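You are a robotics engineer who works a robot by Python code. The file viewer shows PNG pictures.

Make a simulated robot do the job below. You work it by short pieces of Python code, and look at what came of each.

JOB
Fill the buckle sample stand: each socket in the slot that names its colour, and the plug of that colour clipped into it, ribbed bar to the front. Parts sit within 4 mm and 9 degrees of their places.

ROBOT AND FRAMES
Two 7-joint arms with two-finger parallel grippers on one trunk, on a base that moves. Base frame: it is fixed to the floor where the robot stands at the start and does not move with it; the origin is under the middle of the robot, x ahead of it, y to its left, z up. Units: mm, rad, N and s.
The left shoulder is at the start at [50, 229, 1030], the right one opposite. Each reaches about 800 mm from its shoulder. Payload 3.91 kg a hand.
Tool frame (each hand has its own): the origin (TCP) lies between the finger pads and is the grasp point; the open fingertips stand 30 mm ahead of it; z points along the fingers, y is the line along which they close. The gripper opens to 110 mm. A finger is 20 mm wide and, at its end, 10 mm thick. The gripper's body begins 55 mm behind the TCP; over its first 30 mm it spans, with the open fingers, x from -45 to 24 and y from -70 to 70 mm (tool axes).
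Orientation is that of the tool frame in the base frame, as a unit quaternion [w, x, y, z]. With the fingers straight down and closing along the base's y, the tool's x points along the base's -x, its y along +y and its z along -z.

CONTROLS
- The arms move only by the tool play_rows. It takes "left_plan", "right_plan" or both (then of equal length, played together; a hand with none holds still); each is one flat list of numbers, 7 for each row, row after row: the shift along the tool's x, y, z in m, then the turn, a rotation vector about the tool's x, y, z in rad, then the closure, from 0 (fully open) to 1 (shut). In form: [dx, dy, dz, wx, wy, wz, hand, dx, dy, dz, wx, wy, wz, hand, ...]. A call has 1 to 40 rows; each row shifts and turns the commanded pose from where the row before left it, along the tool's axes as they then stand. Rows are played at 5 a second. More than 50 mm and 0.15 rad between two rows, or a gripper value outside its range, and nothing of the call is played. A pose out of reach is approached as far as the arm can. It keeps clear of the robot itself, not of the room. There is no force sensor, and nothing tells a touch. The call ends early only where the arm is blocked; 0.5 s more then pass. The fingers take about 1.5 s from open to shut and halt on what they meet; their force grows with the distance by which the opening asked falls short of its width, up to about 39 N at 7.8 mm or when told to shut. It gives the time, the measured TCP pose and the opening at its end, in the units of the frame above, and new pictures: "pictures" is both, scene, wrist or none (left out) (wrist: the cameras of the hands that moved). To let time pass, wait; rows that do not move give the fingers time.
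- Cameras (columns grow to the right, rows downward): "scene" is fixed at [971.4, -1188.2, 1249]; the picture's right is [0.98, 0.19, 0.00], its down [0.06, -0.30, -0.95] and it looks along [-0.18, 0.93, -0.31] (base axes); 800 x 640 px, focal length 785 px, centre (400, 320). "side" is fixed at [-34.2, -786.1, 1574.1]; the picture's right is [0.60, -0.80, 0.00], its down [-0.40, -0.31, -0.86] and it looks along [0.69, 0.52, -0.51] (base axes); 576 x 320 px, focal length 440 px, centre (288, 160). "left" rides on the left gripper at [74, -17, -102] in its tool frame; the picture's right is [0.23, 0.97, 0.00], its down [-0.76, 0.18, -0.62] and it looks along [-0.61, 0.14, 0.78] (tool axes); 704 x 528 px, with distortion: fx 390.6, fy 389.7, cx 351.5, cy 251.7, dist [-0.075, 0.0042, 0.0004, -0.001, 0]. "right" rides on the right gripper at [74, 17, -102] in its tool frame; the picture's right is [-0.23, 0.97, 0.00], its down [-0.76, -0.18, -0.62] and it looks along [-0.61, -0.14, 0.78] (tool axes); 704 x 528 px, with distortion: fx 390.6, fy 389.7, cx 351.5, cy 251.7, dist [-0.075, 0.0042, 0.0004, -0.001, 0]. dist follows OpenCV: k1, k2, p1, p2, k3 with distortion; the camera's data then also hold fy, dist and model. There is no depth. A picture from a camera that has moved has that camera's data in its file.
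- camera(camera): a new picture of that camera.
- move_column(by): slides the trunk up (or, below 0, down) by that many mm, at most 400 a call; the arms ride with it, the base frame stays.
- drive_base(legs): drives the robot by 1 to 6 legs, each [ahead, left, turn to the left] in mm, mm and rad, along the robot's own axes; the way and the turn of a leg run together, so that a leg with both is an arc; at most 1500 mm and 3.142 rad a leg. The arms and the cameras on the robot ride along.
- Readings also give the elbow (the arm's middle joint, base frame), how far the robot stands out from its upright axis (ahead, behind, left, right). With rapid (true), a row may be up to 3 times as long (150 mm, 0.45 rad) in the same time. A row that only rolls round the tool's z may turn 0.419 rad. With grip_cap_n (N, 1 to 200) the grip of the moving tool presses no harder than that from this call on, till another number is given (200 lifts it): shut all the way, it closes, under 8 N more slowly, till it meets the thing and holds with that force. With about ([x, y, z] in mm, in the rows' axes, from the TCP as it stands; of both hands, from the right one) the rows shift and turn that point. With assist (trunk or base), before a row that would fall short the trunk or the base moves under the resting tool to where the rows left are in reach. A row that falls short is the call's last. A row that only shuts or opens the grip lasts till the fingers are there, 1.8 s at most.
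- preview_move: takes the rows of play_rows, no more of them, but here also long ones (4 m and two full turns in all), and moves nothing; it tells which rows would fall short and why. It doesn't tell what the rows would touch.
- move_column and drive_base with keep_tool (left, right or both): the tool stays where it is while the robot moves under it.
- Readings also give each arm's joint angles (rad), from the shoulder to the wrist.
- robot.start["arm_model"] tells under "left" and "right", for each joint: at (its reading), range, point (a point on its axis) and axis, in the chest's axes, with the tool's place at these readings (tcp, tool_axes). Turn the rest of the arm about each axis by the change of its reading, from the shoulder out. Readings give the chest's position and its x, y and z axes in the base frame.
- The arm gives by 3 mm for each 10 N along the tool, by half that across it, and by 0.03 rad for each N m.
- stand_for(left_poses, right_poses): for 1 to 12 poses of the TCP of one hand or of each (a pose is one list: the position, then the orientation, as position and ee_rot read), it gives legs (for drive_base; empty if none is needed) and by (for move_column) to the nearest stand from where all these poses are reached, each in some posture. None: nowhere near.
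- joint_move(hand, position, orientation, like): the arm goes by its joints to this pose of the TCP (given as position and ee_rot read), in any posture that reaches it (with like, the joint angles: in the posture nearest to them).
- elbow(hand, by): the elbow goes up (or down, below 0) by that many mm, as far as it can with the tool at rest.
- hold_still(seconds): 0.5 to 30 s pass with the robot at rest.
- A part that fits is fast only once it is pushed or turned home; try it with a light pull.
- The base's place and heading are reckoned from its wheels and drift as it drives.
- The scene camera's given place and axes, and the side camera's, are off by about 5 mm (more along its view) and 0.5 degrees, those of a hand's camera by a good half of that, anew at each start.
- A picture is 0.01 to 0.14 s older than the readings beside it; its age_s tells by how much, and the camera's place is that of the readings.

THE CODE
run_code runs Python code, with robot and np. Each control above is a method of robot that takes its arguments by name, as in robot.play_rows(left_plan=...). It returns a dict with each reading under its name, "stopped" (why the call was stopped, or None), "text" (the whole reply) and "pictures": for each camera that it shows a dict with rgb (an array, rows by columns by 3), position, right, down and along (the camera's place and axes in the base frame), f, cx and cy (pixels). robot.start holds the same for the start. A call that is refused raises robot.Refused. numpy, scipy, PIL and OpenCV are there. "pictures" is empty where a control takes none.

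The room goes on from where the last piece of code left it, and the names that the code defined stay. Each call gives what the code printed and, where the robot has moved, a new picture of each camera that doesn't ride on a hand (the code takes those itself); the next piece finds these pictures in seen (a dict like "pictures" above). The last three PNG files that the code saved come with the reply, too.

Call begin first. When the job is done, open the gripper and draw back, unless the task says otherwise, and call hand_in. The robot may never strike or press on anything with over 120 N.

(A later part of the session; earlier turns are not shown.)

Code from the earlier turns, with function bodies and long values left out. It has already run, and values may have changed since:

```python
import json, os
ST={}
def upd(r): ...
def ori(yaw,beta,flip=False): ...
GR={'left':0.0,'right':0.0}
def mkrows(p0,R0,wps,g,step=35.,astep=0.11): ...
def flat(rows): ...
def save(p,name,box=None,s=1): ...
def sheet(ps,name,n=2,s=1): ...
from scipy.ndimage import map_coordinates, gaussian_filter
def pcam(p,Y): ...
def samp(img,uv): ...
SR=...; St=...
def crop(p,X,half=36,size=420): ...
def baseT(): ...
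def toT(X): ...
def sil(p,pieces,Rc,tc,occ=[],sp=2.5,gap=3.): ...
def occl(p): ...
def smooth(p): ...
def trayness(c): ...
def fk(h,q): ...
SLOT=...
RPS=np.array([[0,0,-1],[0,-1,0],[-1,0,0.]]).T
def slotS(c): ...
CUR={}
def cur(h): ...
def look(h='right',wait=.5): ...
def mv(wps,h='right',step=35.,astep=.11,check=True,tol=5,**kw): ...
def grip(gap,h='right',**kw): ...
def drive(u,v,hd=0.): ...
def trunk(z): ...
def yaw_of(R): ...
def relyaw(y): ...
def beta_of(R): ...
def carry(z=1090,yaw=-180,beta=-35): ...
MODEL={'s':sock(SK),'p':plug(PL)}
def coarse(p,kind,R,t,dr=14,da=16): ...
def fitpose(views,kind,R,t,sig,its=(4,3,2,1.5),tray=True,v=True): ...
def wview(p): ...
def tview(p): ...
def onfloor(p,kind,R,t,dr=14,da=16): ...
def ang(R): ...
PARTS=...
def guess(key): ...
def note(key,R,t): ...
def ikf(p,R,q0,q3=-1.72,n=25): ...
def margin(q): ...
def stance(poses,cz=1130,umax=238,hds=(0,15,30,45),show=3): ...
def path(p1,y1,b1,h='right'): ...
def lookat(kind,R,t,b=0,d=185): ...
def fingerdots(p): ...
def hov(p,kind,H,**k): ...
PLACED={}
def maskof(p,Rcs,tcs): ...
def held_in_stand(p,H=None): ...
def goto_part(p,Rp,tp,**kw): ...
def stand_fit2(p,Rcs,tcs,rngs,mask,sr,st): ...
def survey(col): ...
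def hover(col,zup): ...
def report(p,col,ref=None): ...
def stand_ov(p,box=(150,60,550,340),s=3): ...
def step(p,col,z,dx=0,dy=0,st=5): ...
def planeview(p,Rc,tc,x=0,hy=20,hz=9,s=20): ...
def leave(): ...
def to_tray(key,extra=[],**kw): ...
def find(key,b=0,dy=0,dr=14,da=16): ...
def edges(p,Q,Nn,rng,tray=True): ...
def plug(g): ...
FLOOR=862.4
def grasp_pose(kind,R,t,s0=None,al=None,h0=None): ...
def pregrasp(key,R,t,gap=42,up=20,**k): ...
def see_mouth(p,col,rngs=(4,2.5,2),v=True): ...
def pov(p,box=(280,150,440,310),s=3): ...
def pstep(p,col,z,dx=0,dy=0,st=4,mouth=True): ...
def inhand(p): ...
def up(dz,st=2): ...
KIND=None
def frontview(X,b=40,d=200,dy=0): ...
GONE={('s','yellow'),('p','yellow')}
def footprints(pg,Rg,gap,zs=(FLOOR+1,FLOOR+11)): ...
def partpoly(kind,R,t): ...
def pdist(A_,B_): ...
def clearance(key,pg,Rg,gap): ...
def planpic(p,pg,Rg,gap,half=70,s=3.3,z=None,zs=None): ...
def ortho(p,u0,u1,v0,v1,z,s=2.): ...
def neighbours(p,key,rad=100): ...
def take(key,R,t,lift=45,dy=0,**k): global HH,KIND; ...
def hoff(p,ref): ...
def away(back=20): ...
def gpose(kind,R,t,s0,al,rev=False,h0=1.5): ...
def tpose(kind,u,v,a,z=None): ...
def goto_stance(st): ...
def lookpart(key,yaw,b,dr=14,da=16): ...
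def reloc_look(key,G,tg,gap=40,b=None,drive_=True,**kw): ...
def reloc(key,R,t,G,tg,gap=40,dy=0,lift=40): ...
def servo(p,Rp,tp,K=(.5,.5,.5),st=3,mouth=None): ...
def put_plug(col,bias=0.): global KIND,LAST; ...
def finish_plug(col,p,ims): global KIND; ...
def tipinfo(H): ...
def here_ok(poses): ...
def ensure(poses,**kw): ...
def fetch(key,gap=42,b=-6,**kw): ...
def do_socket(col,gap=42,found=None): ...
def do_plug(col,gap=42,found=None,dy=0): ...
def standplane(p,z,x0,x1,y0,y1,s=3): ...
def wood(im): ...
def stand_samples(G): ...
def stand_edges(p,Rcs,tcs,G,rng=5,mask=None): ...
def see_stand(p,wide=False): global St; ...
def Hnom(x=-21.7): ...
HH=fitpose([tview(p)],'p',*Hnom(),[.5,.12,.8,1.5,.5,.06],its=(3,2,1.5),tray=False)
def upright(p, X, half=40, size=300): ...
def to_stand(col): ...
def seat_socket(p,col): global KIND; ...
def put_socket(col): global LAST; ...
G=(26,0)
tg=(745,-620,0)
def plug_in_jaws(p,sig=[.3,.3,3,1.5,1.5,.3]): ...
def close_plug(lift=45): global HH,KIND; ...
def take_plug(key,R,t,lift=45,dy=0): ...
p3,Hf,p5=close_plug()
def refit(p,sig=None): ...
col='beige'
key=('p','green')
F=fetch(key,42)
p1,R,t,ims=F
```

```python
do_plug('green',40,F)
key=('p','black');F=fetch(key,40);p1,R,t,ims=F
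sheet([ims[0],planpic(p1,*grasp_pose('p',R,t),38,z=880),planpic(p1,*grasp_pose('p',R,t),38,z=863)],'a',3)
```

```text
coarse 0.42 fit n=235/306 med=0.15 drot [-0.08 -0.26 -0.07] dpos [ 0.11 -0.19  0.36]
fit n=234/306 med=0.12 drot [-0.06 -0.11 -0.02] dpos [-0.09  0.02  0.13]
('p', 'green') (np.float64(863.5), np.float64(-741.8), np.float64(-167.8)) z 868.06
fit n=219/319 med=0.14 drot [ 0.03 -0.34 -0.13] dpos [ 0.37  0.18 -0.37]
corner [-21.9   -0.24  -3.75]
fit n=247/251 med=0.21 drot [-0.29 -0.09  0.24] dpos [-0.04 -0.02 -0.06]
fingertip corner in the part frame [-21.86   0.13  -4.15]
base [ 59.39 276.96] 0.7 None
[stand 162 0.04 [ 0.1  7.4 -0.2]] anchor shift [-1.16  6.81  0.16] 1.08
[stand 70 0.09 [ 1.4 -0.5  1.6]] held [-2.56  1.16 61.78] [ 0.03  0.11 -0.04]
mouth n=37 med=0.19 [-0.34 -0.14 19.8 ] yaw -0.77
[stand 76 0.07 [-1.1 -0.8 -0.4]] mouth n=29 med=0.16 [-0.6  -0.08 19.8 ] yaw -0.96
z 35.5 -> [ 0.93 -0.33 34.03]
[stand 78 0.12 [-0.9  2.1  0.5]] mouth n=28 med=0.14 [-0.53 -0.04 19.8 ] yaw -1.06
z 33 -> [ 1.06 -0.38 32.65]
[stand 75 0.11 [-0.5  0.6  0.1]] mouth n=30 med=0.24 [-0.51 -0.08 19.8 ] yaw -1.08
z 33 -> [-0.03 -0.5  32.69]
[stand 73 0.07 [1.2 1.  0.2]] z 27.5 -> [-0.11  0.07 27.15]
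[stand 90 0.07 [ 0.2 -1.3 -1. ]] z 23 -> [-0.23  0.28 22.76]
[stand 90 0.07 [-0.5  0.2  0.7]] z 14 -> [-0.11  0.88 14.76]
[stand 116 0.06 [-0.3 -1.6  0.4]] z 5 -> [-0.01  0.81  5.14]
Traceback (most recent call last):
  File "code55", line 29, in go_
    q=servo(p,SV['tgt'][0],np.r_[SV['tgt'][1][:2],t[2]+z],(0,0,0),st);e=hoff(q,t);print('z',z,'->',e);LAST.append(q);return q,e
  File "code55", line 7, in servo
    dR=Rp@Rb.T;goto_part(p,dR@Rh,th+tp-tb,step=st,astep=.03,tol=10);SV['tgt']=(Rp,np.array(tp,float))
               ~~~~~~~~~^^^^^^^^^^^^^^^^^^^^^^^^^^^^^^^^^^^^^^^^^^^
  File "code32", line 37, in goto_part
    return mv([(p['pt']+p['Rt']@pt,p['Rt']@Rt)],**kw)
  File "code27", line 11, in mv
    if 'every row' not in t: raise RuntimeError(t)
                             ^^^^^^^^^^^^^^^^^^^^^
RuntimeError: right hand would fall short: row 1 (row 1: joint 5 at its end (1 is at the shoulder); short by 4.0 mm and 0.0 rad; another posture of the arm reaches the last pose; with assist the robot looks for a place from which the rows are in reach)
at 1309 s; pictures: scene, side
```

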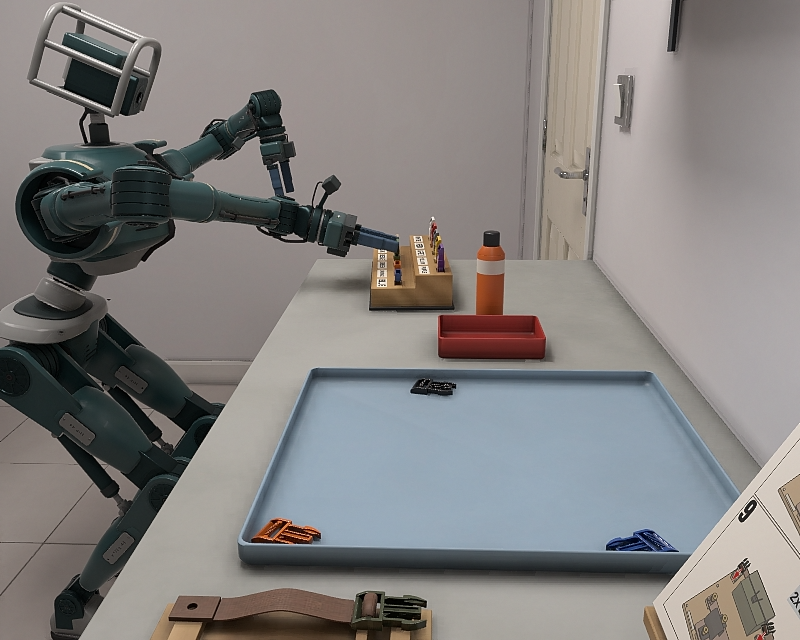

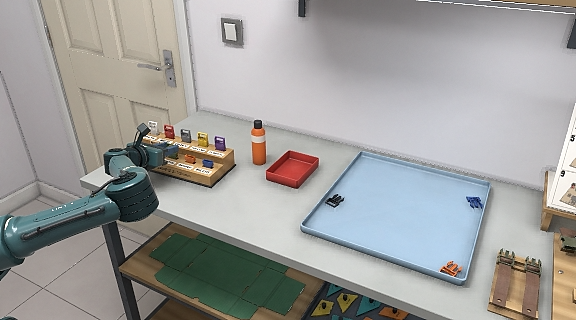

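```python
q=np.array(ST['right_joint angles']);print(q,toT(ST['right_elbow']),ST['chest position'])
pp,RR,pts,axs=fk('right',q)
for q3 in np.arange(-2.3,-1.1,.15):
    qq,e=ikf(pp,RR,q,q3);print(round(q3,2),qq,round(e,1),'elbow dz',round(fk('right',qq)[2][3][2]-pts[3][2],1))
for dz in (20,40,60):
    qq,e=ikf(pp+[0,0,dz],RR,q,q[2]);print('trunk down',dz,qq)
```

```text
[ 1.87  0.78 -1.98  1.89 -2.85  0.96  1.71] [ 335.58 -150.02 1067.9 ] [1.9, 256.2, 1006.5]
-2.3 [ 2.11  0.66 -2.3   1.89 -2.86  0.89  1.97] 0.0 elbow dz 56.7
-2.15 [ 2.    0.73 -2.15  1.89 -2.86  0.93  1.83] 0.0 elbow dz 29.1
-2.0 [ 1.88  0.77 -2.    1.89 -2.85  0.95  1.72] 0.1 elbow dz 2.7
-1.85 [ 1.76  0.8  -1.85  1.89 -2.86  0.98  1.61] 0.0 elbow dz -22.5
-1.7 [ 1.64  0.82 -1.7   1.89 -2.86  1.    1.51] 0.3 elbow dz -47.0
-1.55 [ 1.52  0.83 -1.55  1.89 -2.87  1.03  1.42] 0.0 elbow dz -71.1
-1.4 [ 1.4   0.82 -1.4   1.89 -2.88  1.05  1.32] 0.1 elbow dz -95.3
-1.25 [ 1.29  0.8  -1.25  1.89 -2.89  1.07  1.22] 0.4 elbow dz -119.7
trunk down 20 [ 1.92  0.78 -1.98  1.89 -2.79  0.95  1.67]
trunk down 40 [ 1.97  0.78 -1.98  1.89 -2.73  0.94  1.64]
trunk down 60 [ 2.02  0.77 -1.98  1.88 -2.66  0.93  1.6 ]
at 1309 s; pictures: none, as the robot has not moved
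```

```python
col='green';Rs_,ts_=PLACED[('s',col)]
def colstep(dz):
    CUR.clear();r=upd(robot.move_column(by=dz));q=look();see_stand(q);e=hoff(q,ts_);print(r['stopped'],e);return q,e
p,e=colstep(-4.5);p2,e=colstep(-4.)
sheet([pov(p),pov(p2)],'a')
```

```text
[stand 93 0.10 [ 0.3 -0.4  0.8]] None [0.02 0.9  0.76]
[stand 95 0.08 [ 0.2  0.7 -0.6]] None [-0.15  1.03  0.63]
at 1312 s; pictures: scene, side, a.png
```

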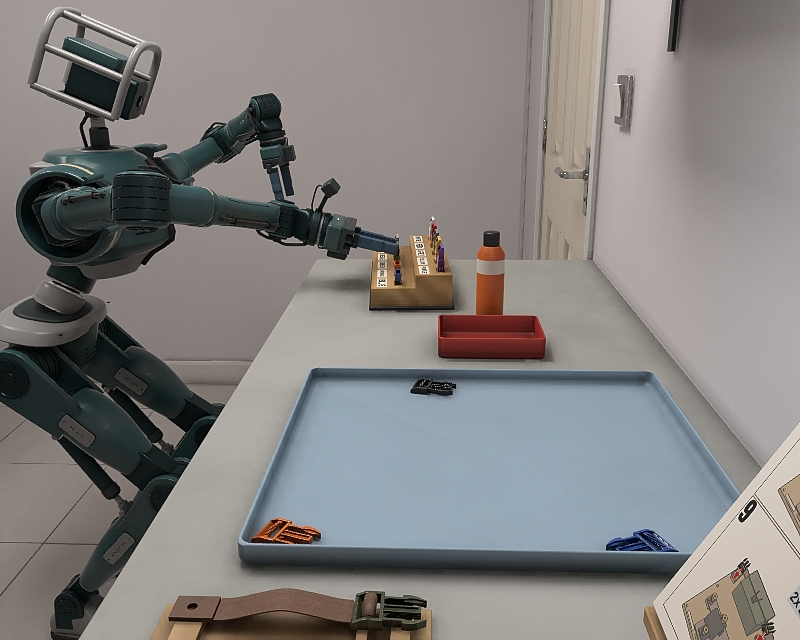

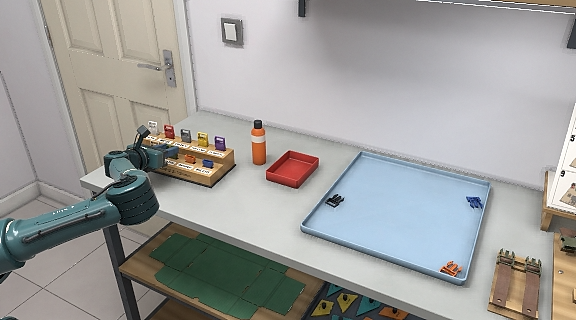

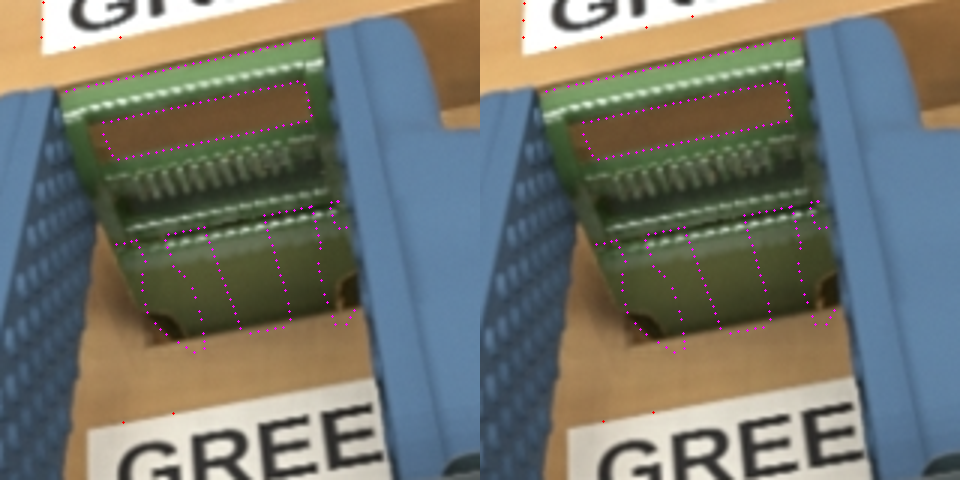

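```python
def relz(dz):
    p0,R0=cur('right');mv([(p0+[0,0,dz],R0)],step=2.5,tol=10);q=look();see_stand(q);print(hoff(q,ts_));return q
q=relz(14.5);KIND=None;im=stand_ov(q,(290,160,410,280),4);KIND='p'
q=relz(-11.)
grip(44);KIND=None;PLACED[('p',col)]=(RPS,ts_);GONE.add(('p',col))
p0,R0=cur('right');mv([(p0-SR[:,0]*14+[0,0,10],R0)],step=7);q=look();sheet([im,crop(q,SR@(slotS(col)+[0,0,20])+St,36,480)],'b');away();leave()
def to_stand(col):
    carry()
    sv=toT(SR@slotS(col)+St)
    drive(110+(sv[0]-780)*.6,sv[1]+150,0);trunk(1020 if SLOT[col][0] else 975)
    return survey(col)
key=('p','black');F=fetch(key,40);p1,R,t,ims=F
sheet([ims[0],planpic(p1,*grasp_pose('p',R,t),38,z=880),planpic(p1,*grasp_pose('p',R,t),38,z=863)],'a',3)
```

```text
[stand 106 0.11 [-0.6  0.7 -0. ]] [ 0.18  0.24 10.69]
[stand 102 0.11 [-0.5 -0.8  0.1]] [0.29 1.08 0.75]
(np.float64(0.47), 238, -302, 0, [1.64, 0.39, -1.72, 1.22, -1.38, 1.53, -2.09])
base [ 240.74 -291.41] 0.7 None
coarse 0.52 fit n=372/409 med=0.19 drot [-0.13  0.05  0.55] dpos [ 0.11 -0.35  0.27]
('p', 'black') (np.float64(784.6), np.float64(-413.4), np.float64(-12.9)) z 867.57
clear []
at 1338 s; pictures: scene, side, b.png, a.png
```

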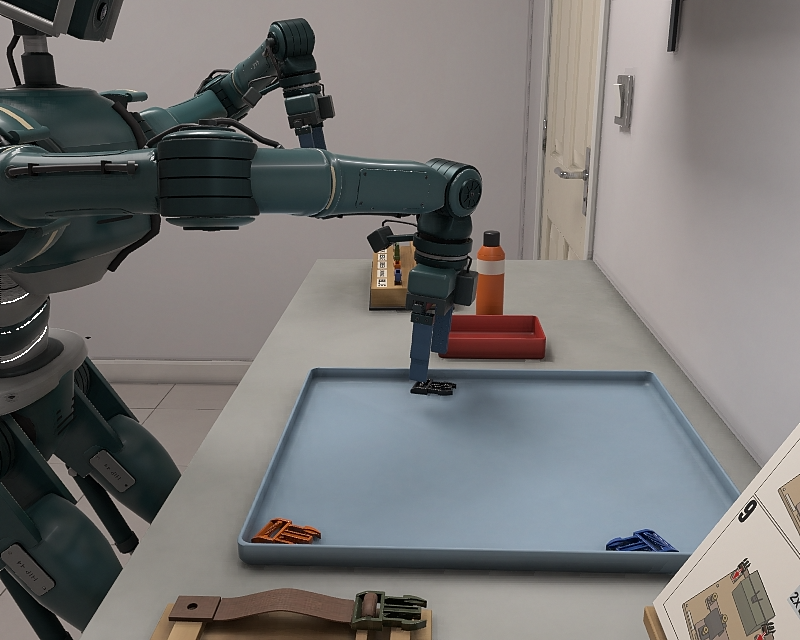

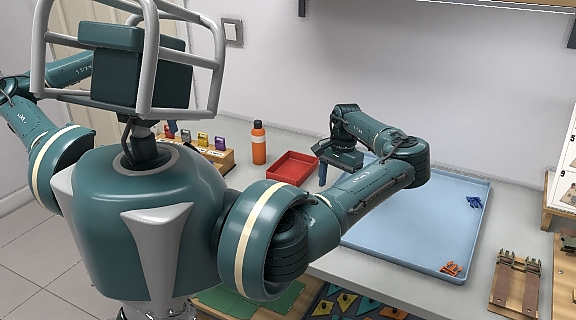

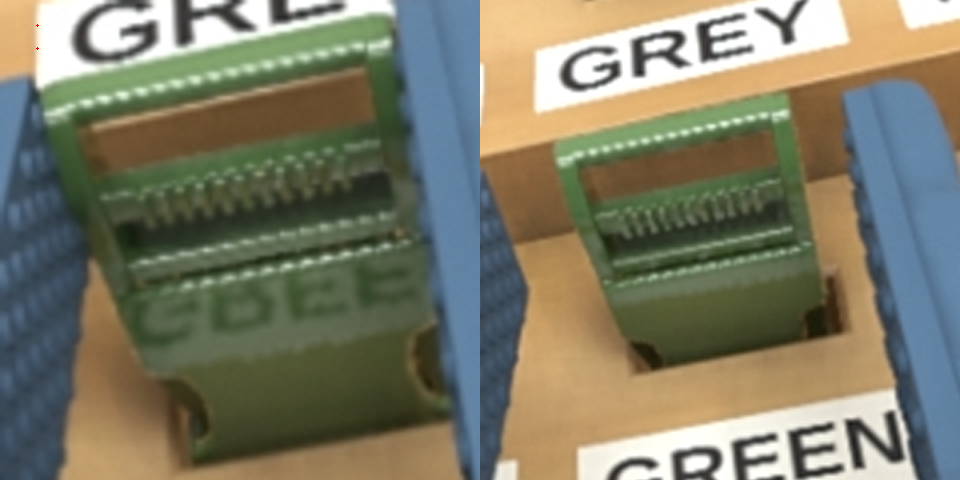

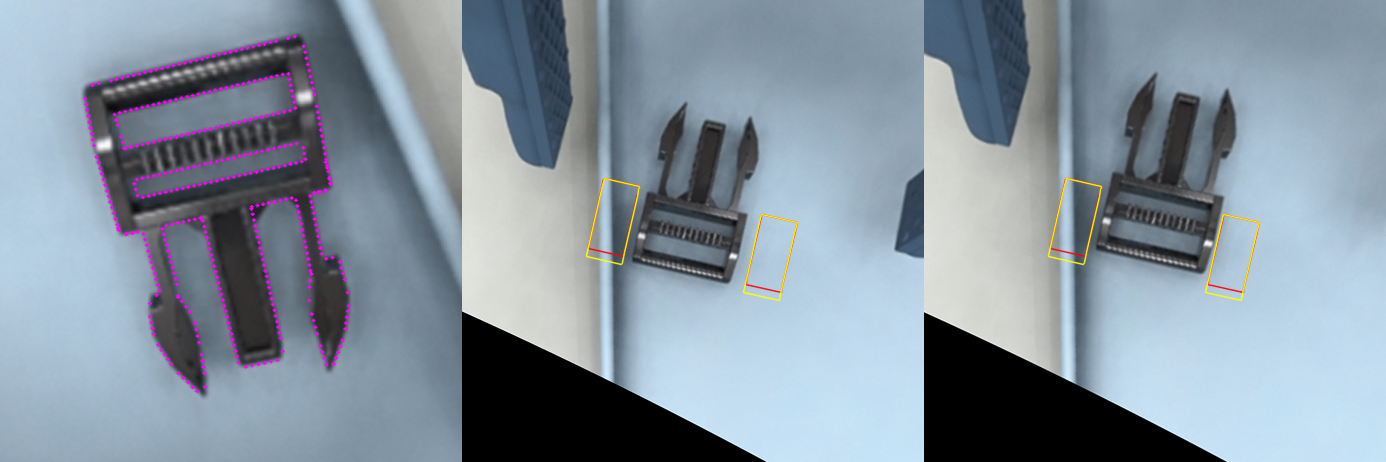

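```python
def endpose(R,t,sgn,yoff,h=1.5):
    Rg=ori(ang(R)+sgn*90,0);c=t+R[:,0]*4.8+R[:,1]*yoff;return np.r_[c[:2],FLOOR+h+30],Rg
def endslide(key,R,t,sgn,yoff,tg,gap=62):
    pg,Rg=endpose(R,t,sgn,yoff);grip(gap);mv(path(pg+[0,0,32],yaw_of(Rg),0))
    p=look();R,t=onfloor(p,'p',R,t,5,4);note(key,R,t);pg,Rg=endpose(R,t,sgn,yoff)
    ims=[planpic(p,pg,Rg,gap,z=870)]
    mv([(pg+[0,0,14],Rg),(pg,Rg)],step=6);q=look();ims.append(crop(q,t+R[:,0]*4.5,45,462))
    print('gap',grip(0,grip_cap_n=7.));upd(robot.hold_still(seconds=1.5));print(ST['right_finger_gap']);q=look();ims.append(crop(q,t+R[:,0]*4.5,45,462))
    if not 46<q['gap']<54: sheet(ims,'a',3);raise RuntimeError('odd gap')
    R2,t2=tpose('p',*tg);p2,Rg2=endpose(R2,t2,sgn,yoff)
    mv([(pg+[0,0,2],Rg),(p2+[0,0,2],Rg2),(p2,Rg2)],step=7,astep=.05)
    grip(gap+4,grip_cap_n=200.);mv([(p2+[0,0,40],Rg2)],step=12);PARTS[key]=tuple(tg);return ims
ims=endslide(key,R,t,-1,-6,(790,-490,-13))
F=fetch(key,42);sheet(ims+[F[3][0]],'a',4,.75)
```

```text
coarse 0.45 fit n=310/417 med=0.15 drot [-0.12  0.11 -0.08] dpos [ 0.1  -0.18  0.03]
('p', 'black') (np.float64(784.3), np.float64(-414.6), np.float64(-12.9)) z 867.6
gap 52.4
52.4
coarse 0.6 fit n=375/410 med=0.20 drot [-0.18  0.03  0.62] dpos [-0.35  0.08 -0.11]
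('p', 'black') (np.float64(792.5), np.float64(-490.8), np.float64(-14.4)) z 867.19
clear []
at 1359 s; pictures: scene, side, a.png
```

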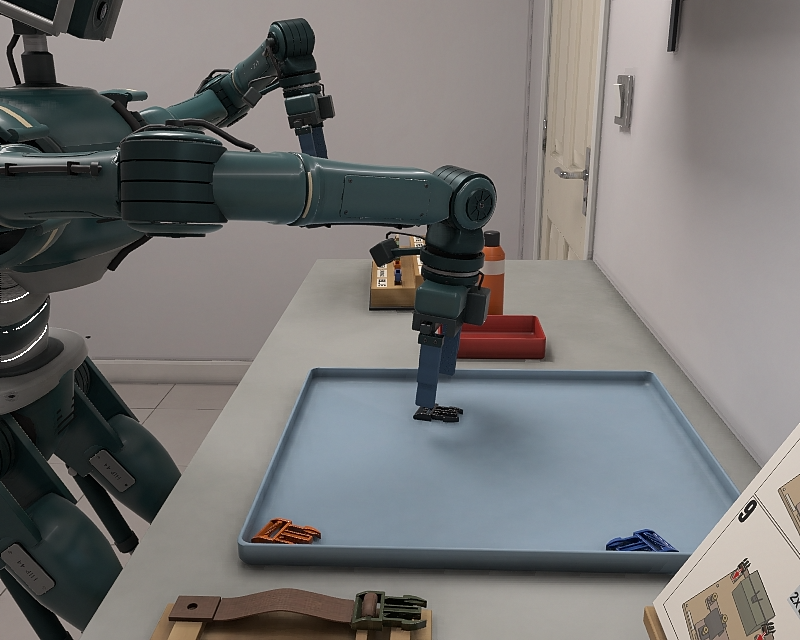

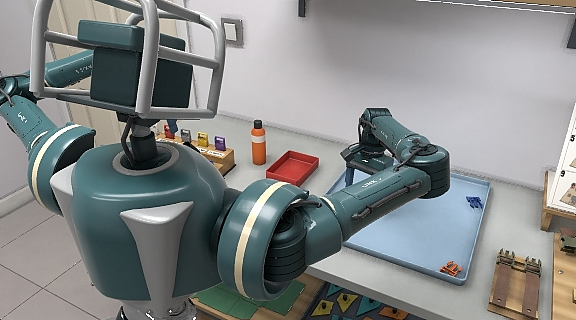

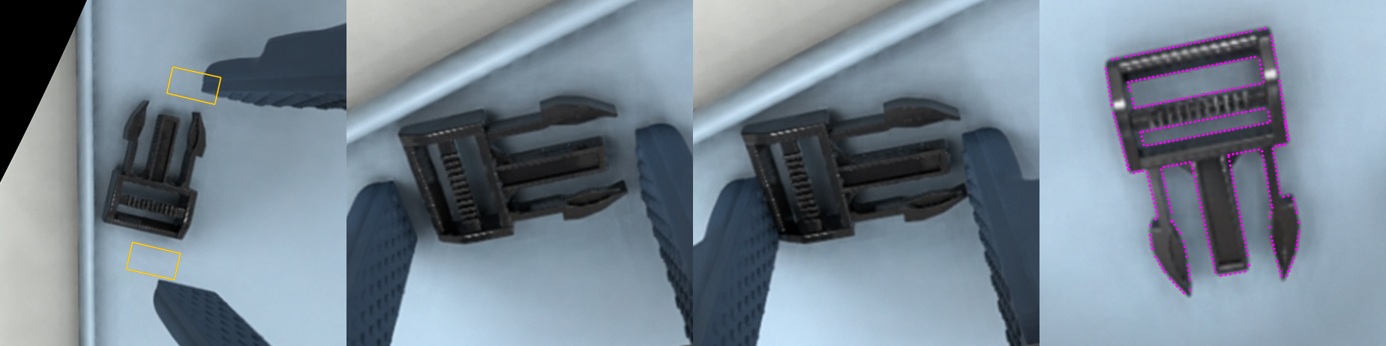

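```python
do_plug('black',42,F)
key=('p','orange');F=fetch(key,40);p1,R,t,ims=F
sheet([ims[0],planpic(p1,*grasp_pose('p',R,t),38,z=880),planpic(p1,*gpose('p',R,t,-10,0),38,z=880)],'a',3)
```

```text
coarse 0.59 fit n=244/305 med=0.16 drot [-0.02 -0.27 -0.08] dpos [-0.42  0.28  0.17]
fit n=245/305 med=0.15 drot [-0.01 -0.15  0.01] dpos [0.02 0.   0.01]
('p', 'black') (np.float64(792.2), np.float64(-490.4), np.float64(-14.4)) z 867.37
fit n=198/318 med=0.17 drot [-0.14 -0.1   0.3 ] dpos [ 0.76  0.05 -0.54]
corner [-21.26   0.07  -3.68]
fit n=251/254 med=0.29 drot [-0.2  -0.12  0.1 ] dpos [-0.29 -0.05 -0.07]
fingertip corner in the part frame [-20.98   0.1   -4.13]
base [ 53.4  391.95] 1.5 None
[stand 153 0.22 [ 0.8  6.1 -0.2]] anchor shift [0.01 6.03 0.51] 0.73
[stand 38 0.09 [ 0.2 -0.1  0.7]] held [ 0.81 -0.08 58.93] [-0.31  0.05 -0.17]
mouth n=42 med=0.33 [-0.27  0.27 19.8 ] yaw -0.3
[stand 43 0.09 [-1.1 -0.5 -0. ]] mouth n=30 med=0.25 [-0.5   0.26 19.8 ] yaw -0.92
z 35.5 -> [ 0.36  0.27 35.55]
[stand 42 0.08 [ 0.4  0.6 -0.9]] mouth n=26 med=0.31 [-0.47  0.23 19.8 ] yaw -1.02
z 33 -> [-0.23  0.08 32.99]
[stand 47 0.06 [-0.3 -0.5  0.6]] z 27.5 -> [ 0.07 -0.17 27.53]
[stand 50 0.05 [-0.1 -0.2  0.2]] z 23 -> [-0.   -0.3  23.43]
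[stand 60 0.06 [-0.   0.9 -0. ]] z 14 -> [-0.55  0.01 14.87]
[stand 70 0.05 [-0.5  0.3  0.7]] z 5 -> [-0.36  0.52  5.86]
[stand 62 0.07 [-0.  -0.1 -0.1]] z -3.5 -> [-0.29  0.45  0.64]
[stand 66 0.06 [ 0.  -0.9  0.6]] z 11 -> [ 0.35 -0.17 10.07]
[stand 61 0.06 [ 0.2 -0.2 -0.1]] z -0.35624469879744325 -> [ 0.32 -0.71  0.74]
(np.float64(0.52), 195, -702, 0, [1.66, 0.36, -1.72, 1.54, -1.38, 1.47, -1.72])
base [ 185.82 -662.99] 1.1 None
coarse 0.27 fit n=212/403 med=0.18 drot [-0.    0.1  -0.04] dpos [ 0.63  1.43 -0.04]
('p', 'orange') (np.float64(656.8), np.float64(-747.1), np.float64(-19.0)) z 867.26
clear []
at 1428 s; pictures: scene, side, b.png, a.png
```

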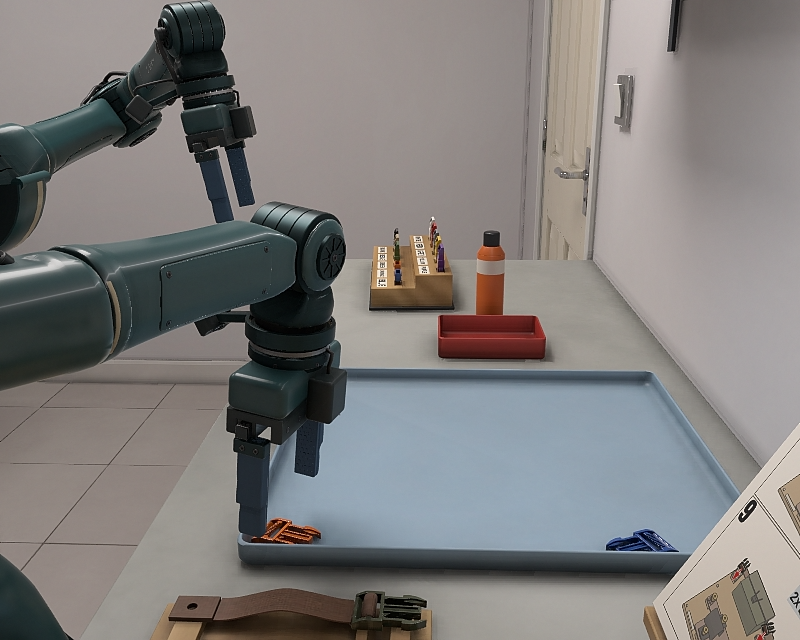

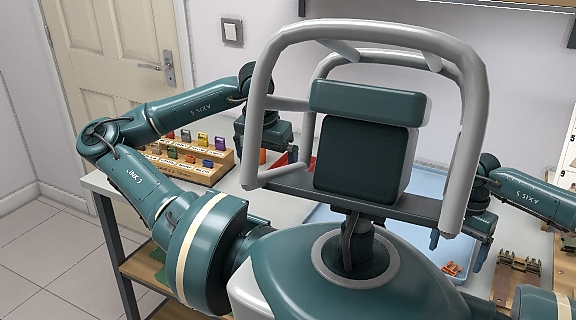

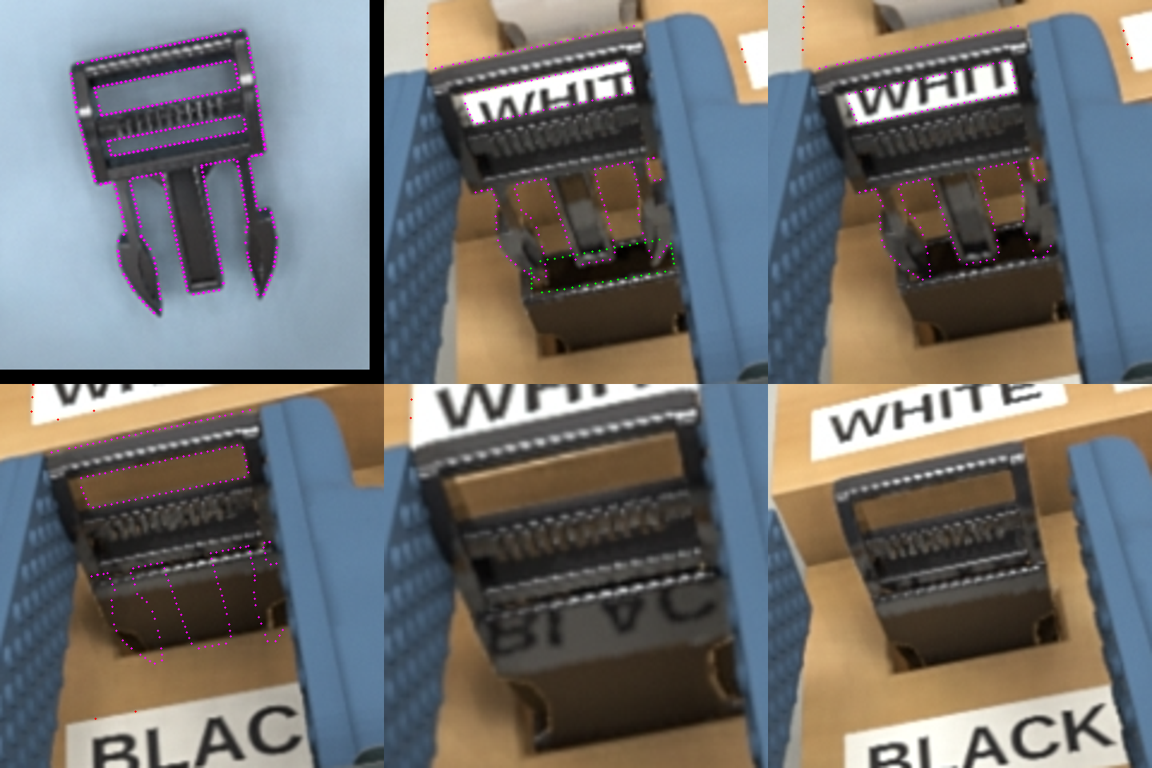

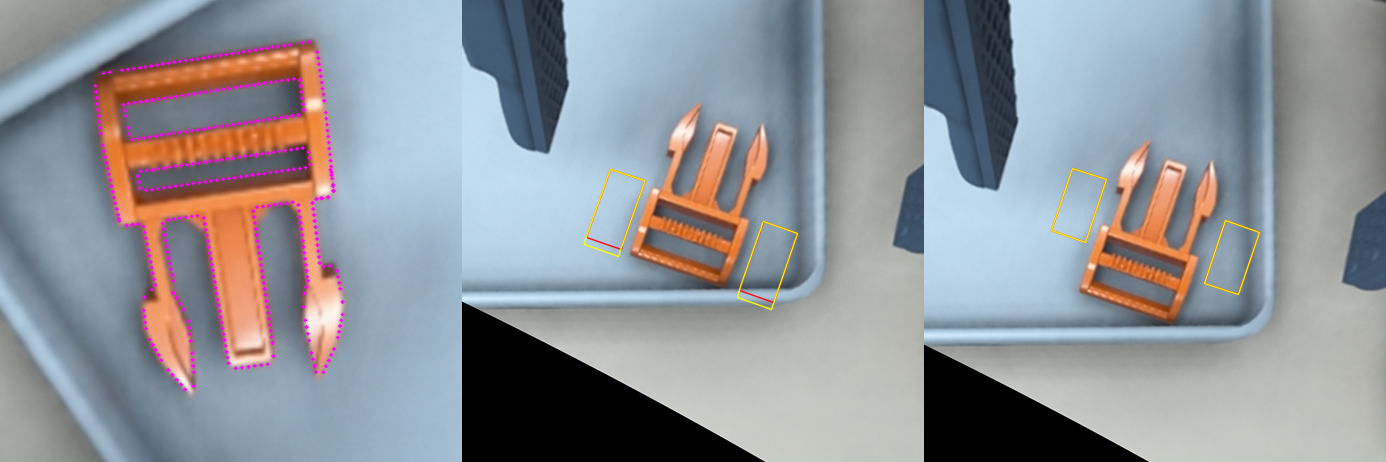

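```python
G=(-15,0);tg=(735,-660,-19)
im0=planpic(p1,*gpose('p',R,t,*G),37,z=880)
ims=reloc(key,R,t,G,tg,37,dy=.4);sheet([im0]+ims,'c',4)
do_plug('orange')
key=('p','blue');G=(1,20,True);tg=(790,-640,110)
p1,R,t,ims=reloc_look(key,G,tg,40,b=12);sheet(ims+[planpic(p1,*gpose('p',R,t,*G),40,z=880)],'a',3)
```

```text
coarse 0.26 fit n=201/411 med=0.16 drot [-0.08  0.13 -0.03] dpos [ 0.68 -0.57 -0.15]
gap 31.8
coarse 0.3 fit n=240/408 med=0.13 drot [-0.11  0.03  0.12] dpos [0.55 1.27 0.21]
('p', 'orange') (np.float64(734.7), np.float64(-659.6), np.float64(-18.9)) z 867.51
clear []
coarse 0.38 fit n=185/308 med=0.15 drot [-0.06  0.08 -0.15] dpos [ 1.46  0.71 -0.48]
fit n=185/306 med=0.11 drot [-0.07 -0.05  0.05] dpos [ 0.29 -0.06 -0.36]
('p', 'orange') (np.float64(734.3), np.float64(-659.8), np.float64(-19.0)) z 866.66
fit n=181/321 med=0.15 drot [-0.18  0.05  0.27] dpos [ 1.08  0.9  -0.38]
corner [-20.58   0.21  -3.89]
fit n=173/316 med=0.16 drot [-0.17 -0.01  0.32] dpos [ 1.47  0.88 -0.34]
corner [-21.97   0.76  -3.91]
fit n=241/253 med=0.23 drot [-0.29 -0.64 -0.32] dpos [ 0.29 -0.13  0.05]
fingertip corner in the part frame [-22.31   0.02  -4.05]
base [ 74.45 210.09] -0.4 None
[stand 163 0.11 [-7.1  7.2 -0.2]] anchor shift [-7.91  6.47  0.3 ] 0.56
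[stand 75 0.06 [ 0.1 -1.4  0.4]] held [-0.07  1.37 59.48] [-0.   -0.09  0.43]
mouth n=38 med=0.06 [-0.4  -1.18 19.8 ] yaw -0.35
[stand 75 0.11 [-0.7 -1.2 -0. ]] mouth n=34 med=0.12 [-0.47 -0.77 19.8 ] yaw -0.4
z 35.5 -> [ 0.42 -0.34 35.25]
[stand 76 0.06 [-0.4  0.5  0.2]] mouth n=31 med=0.12 [-0.57 -0.64 19.8 ] yaw -0.85
z 33 -> [ 0.29 -0.09 32.57]
[stand 72 0.06 [-0.1  0.5 -0.2]] z 27.5 -> [ 0.26  0.19 28.25]
[stand 77 0.06 [-0.4 -1.3  0.5]] z 23 -> [ 0.34 -0.73 23.94]
[stand 73 0.13 [-0.7  0.1 -0.4]] z 14 -> [ 0.22 -0.34 15.46]
[stand 95 0.05 [-1.7 -0.4 -0.4]] z 5 -> [ 0.7  -0.39  6.24]
[stand 75 0.11 [-0.  -1.1 -0.3]] z -3.5 -> [ 0.43 -0.45  0.58]
[stand 76 0.06 [ 0.3  0.3 -0. ]] z 11 -> [ 1.34 -0.3  10.41]
[stand 72 0.06 [-0.4  0.4  1.5]] z -0.41804720532710604 -> [ 1.17 -0.17  0.75]
(np.float64(0.28), 238, -716, 30, [1.55, 0.53, -1.72, 1.43, -1.73, 1.72, -0.5])
base [ 183.43 -699.07] 29.7 None
base [ 238.14 -716.05] 29.9 None
coarse 0.37 fit n=158/325 med=0.18 drot [-0.   -0.22 -0.12] dpos [-0.23  0.3  -0.05]
('p', 'blue') (np.float64(953.6), np.float64(-747.6), np.float64(-155.9)) z 867.25
clear [] at target []
at 1517 s; pictures: scene, side, c.png, b.png, a.png
```

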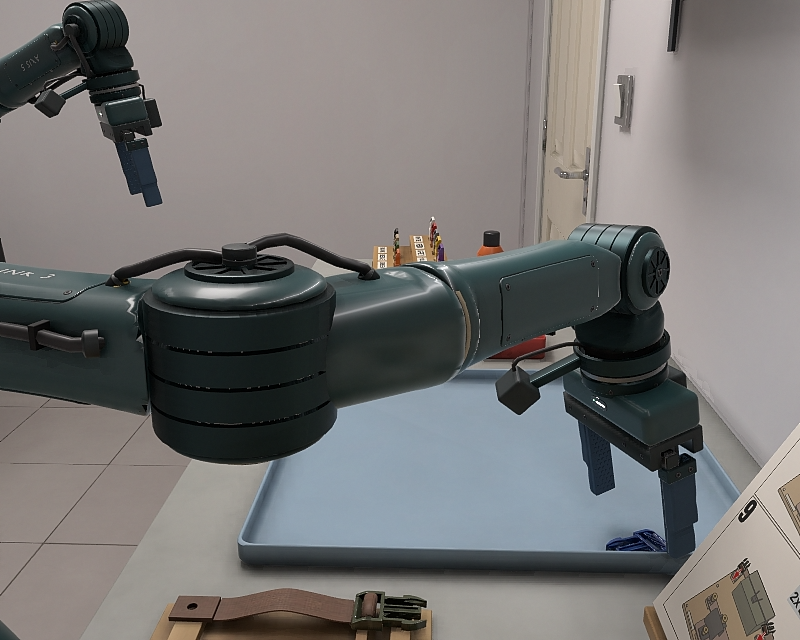

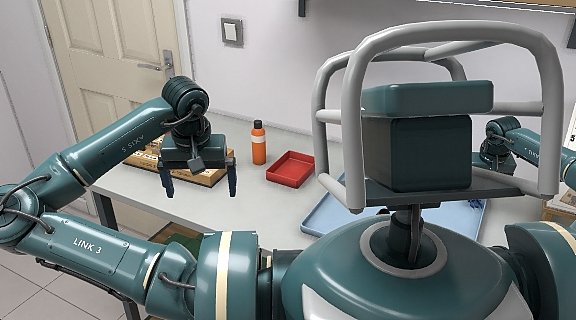

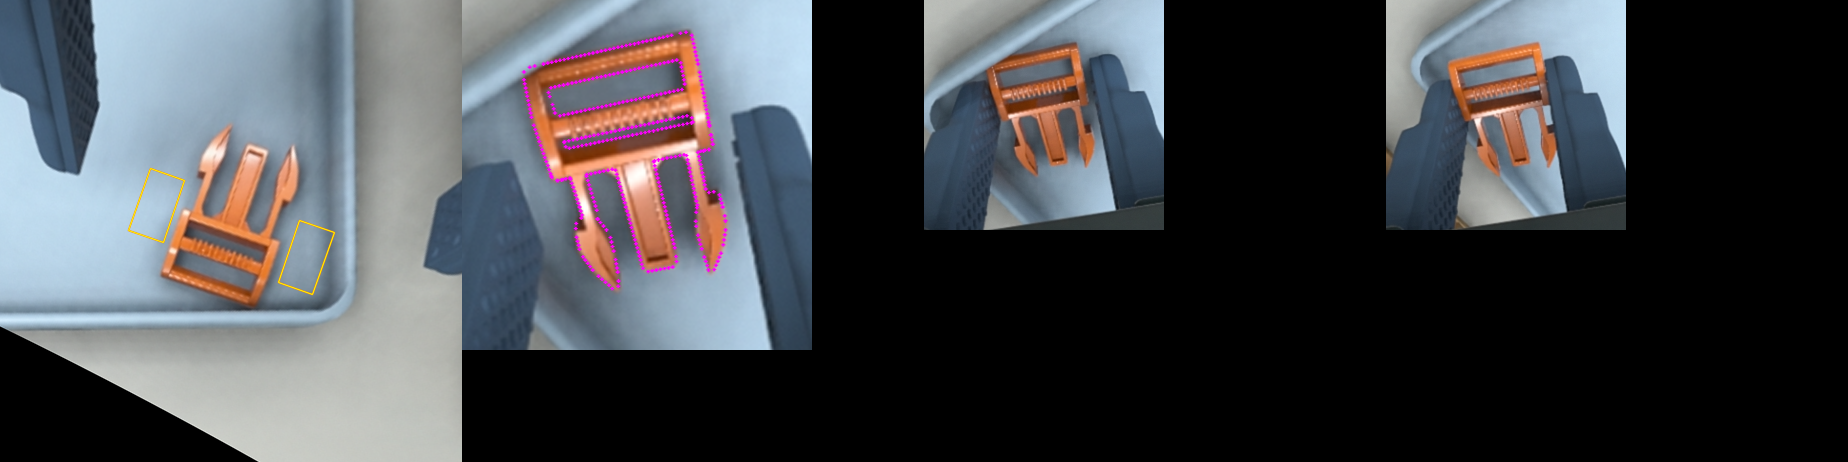

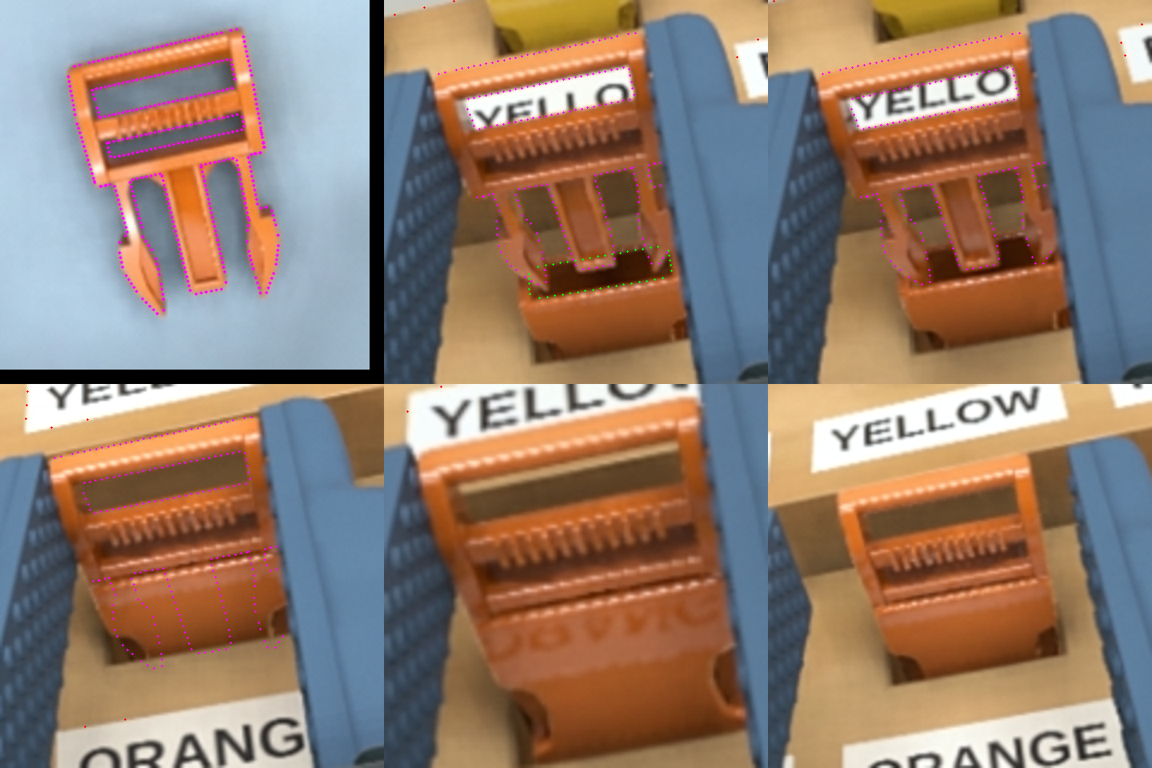

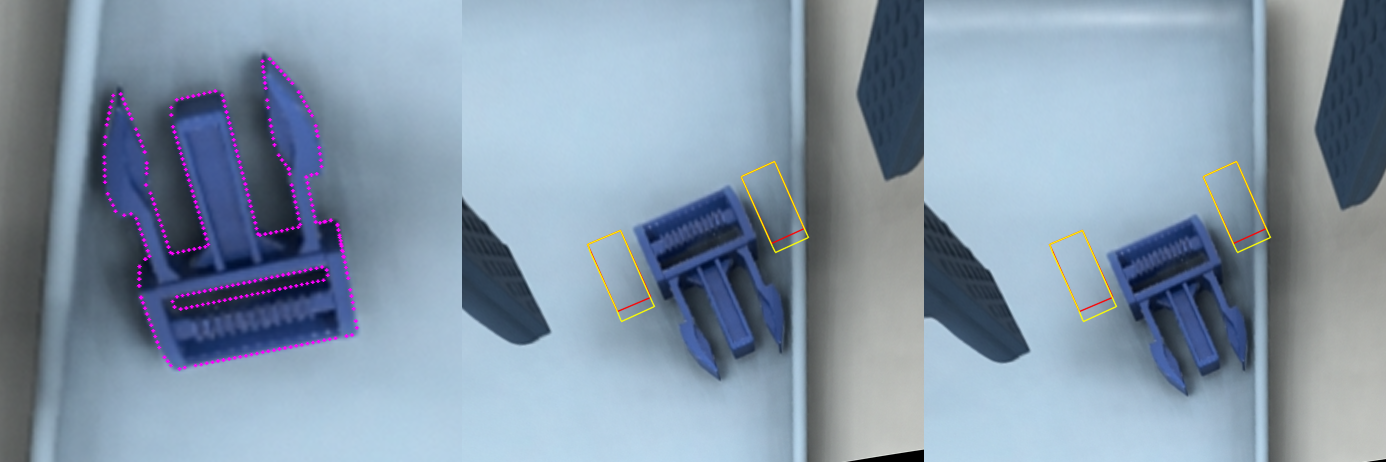

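```python
G=(13,6,True)
pg,Rg=gpose('p',R,t,*G);save(planpic(p1,pg,Rg,37,half=50,s=6,z=880),'a')
print(toT(ST['right_elbow']),ST['right_joint angles'])
p0,R0=cur('right');print(robot.preview_move(right_plan=flat(mkrows(p0,R0,[(pg+[0,0,25],Rg),(pg,Rg),(pg+[0,0,40],Rg)],GR['right'],1e4,.8)))['text'])
c=np.array(ST['chest position']);Rb=baseT()[1];print(ikf(Rb.T@(pg-c),Rb.T@Rg,ST['right_joint angles']))
```

```text
[ 692.95 -979.44 1121.4 ] [1.559, 0.887, -1.588, 1.206, -1.655, 1.351, -2.714]
every row is in reach
(array([ 1.56,  0.64, -1.72,  0.77, -1.49,  1.35, -2.92]), np.float64(0.005145930703891715))
at 1517 s; pictures: scene, side, a.png
```

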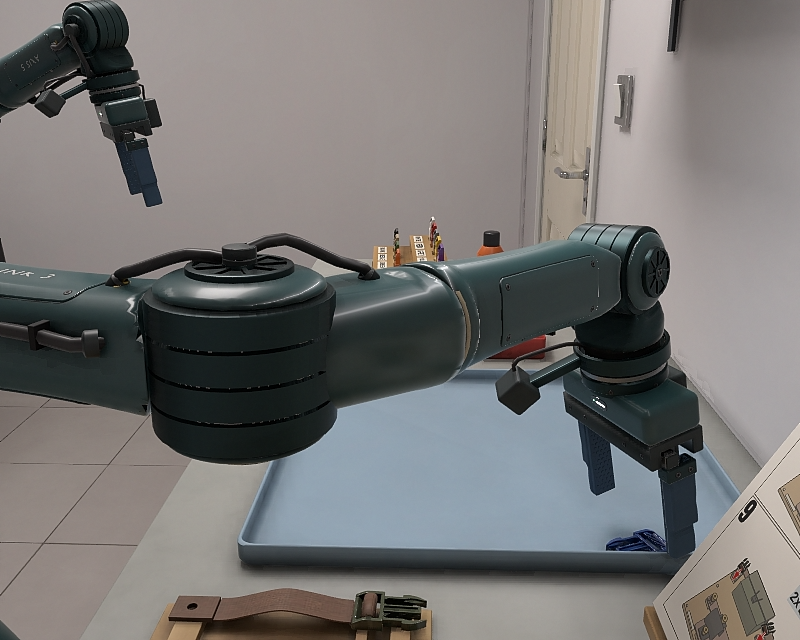

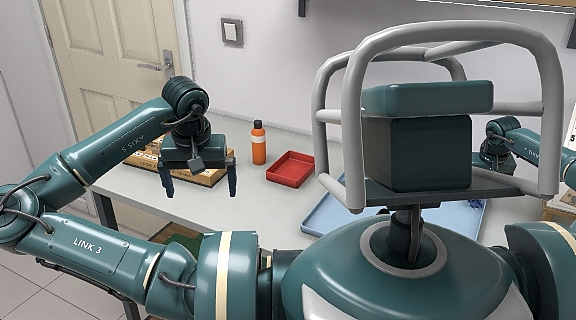

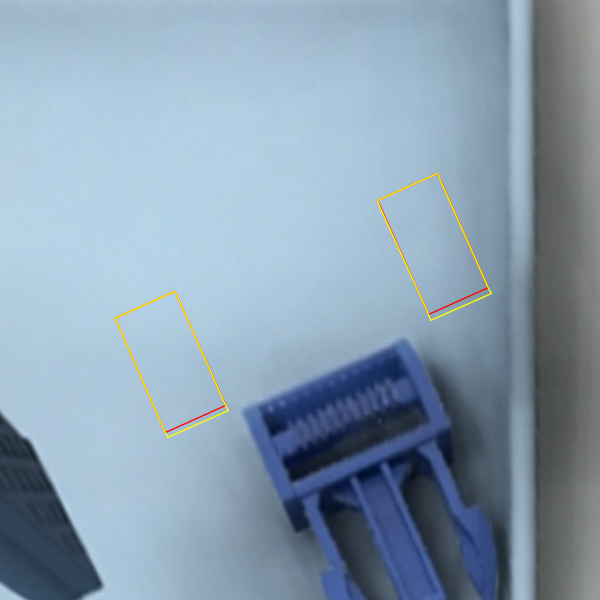

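```python
ims=reloc(key,R,t,G,tg,37);sheet(ims,'c',3)
do_plug('blue')
```

```text
coarse 0.56 fit n=333/433 med=0.24 drot [0.16 0.04 0.08] dpos [ 0.11  0.29 -0.2 ]
gap 31.9
coarse 0.48 fit n=302/405 med=0.38 drot [-0.06  0.15 -1.08] dpos [ 1.09  0.38 -0.21]
('p', 'blue') (np.float64(789.9), np.float64(-640.4), np.float64(108.9)) z 867.09
clear []
coarse 0.74 fit n=283/310 med=0.14 drot [-0.12 -0.08  0.08] dpos [-0.21  0.1  -0.31]
fit n=283/309 med=0.14 drot [-0.09 -0.1  -0.  ] dpos [ 0.17 -0.02 -0.19]
('p', 'blue') (np.float64(789.9), np.float64(-640.4), np.float64(109.0)) z 866.6
fit n=262/317 med=0.13 drot [-0.05  0.02  0.19] dpos [ 0.78  0.08 -0.61]
corner [-22.28  -0.5   -3.65]
fit n=247/249 med=0.20 drot [-0.15  0.34  0.26] dpos [-0.38  0.01 -0.14]
fingertip corner in the part frame [-21.87   0.1   -4.24]
base [ 62.59 135.56] 0.6 None
[stand 162 0.05 [-2.5  8.3  0.1]] anchor shift [-4.19  6.9   0.46] 0.43
[stand 48 0.06 [-0.6 -0.4  0.1]] held [-1.07 -0.78 61.7 ] [-0.2   0.02 -0.01]
mouth n=38 med=0.08 [-0.48 -0.91 19.8 ] yaw -0.69
[stand 54 0.06 [-0.2 -1.4  0. ]] mouth n=28 med=0.07 [-0.49 -0.89 19.8 ] yaw -1.03
z 35.5 -> [ 0.46  1.14 34.97]
[stand 51 0.08 [-1.2 -0.1 -0.1]] mouth n=28 med=0.16 [-0.69 -0.71 19.8 ] yaw -0.93
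z 33 -> [ 0.31  0.15 33.18]
[stand 46 0.05 [0.8 0.5 0.6]] z 27.5 -> [ 0.06  0.42 27.21]
[stand 52 0.05 [-0.1  0.1  0.4]] z 23 -> [ 0.18  0.38 23.44]
[stand 59 0.07 [1.  0.1 0.1]] z 14 -> [ 0.31  0.46 13.6 ]
[stand 77 0.10 [ 0.2  0.1 -1.5]] z 5 -> [0.64 0.42 5.09]
[stand 61 0.20 [0.2 0.6 0.3]] z -3.5 -> [0.5  1.06 0.87]
[stand 67 0.10 [ 0.1 -0.5 -0.3]] z 11 -> [1.03 1.09 9.24]
[stand 68 0.13 [-0.5  1.1  0.2]] z -0.13223204246415676 -> [0.61 0.3  1.07]
at 1590 s; pictures: scene, side, c.png, b.png
```

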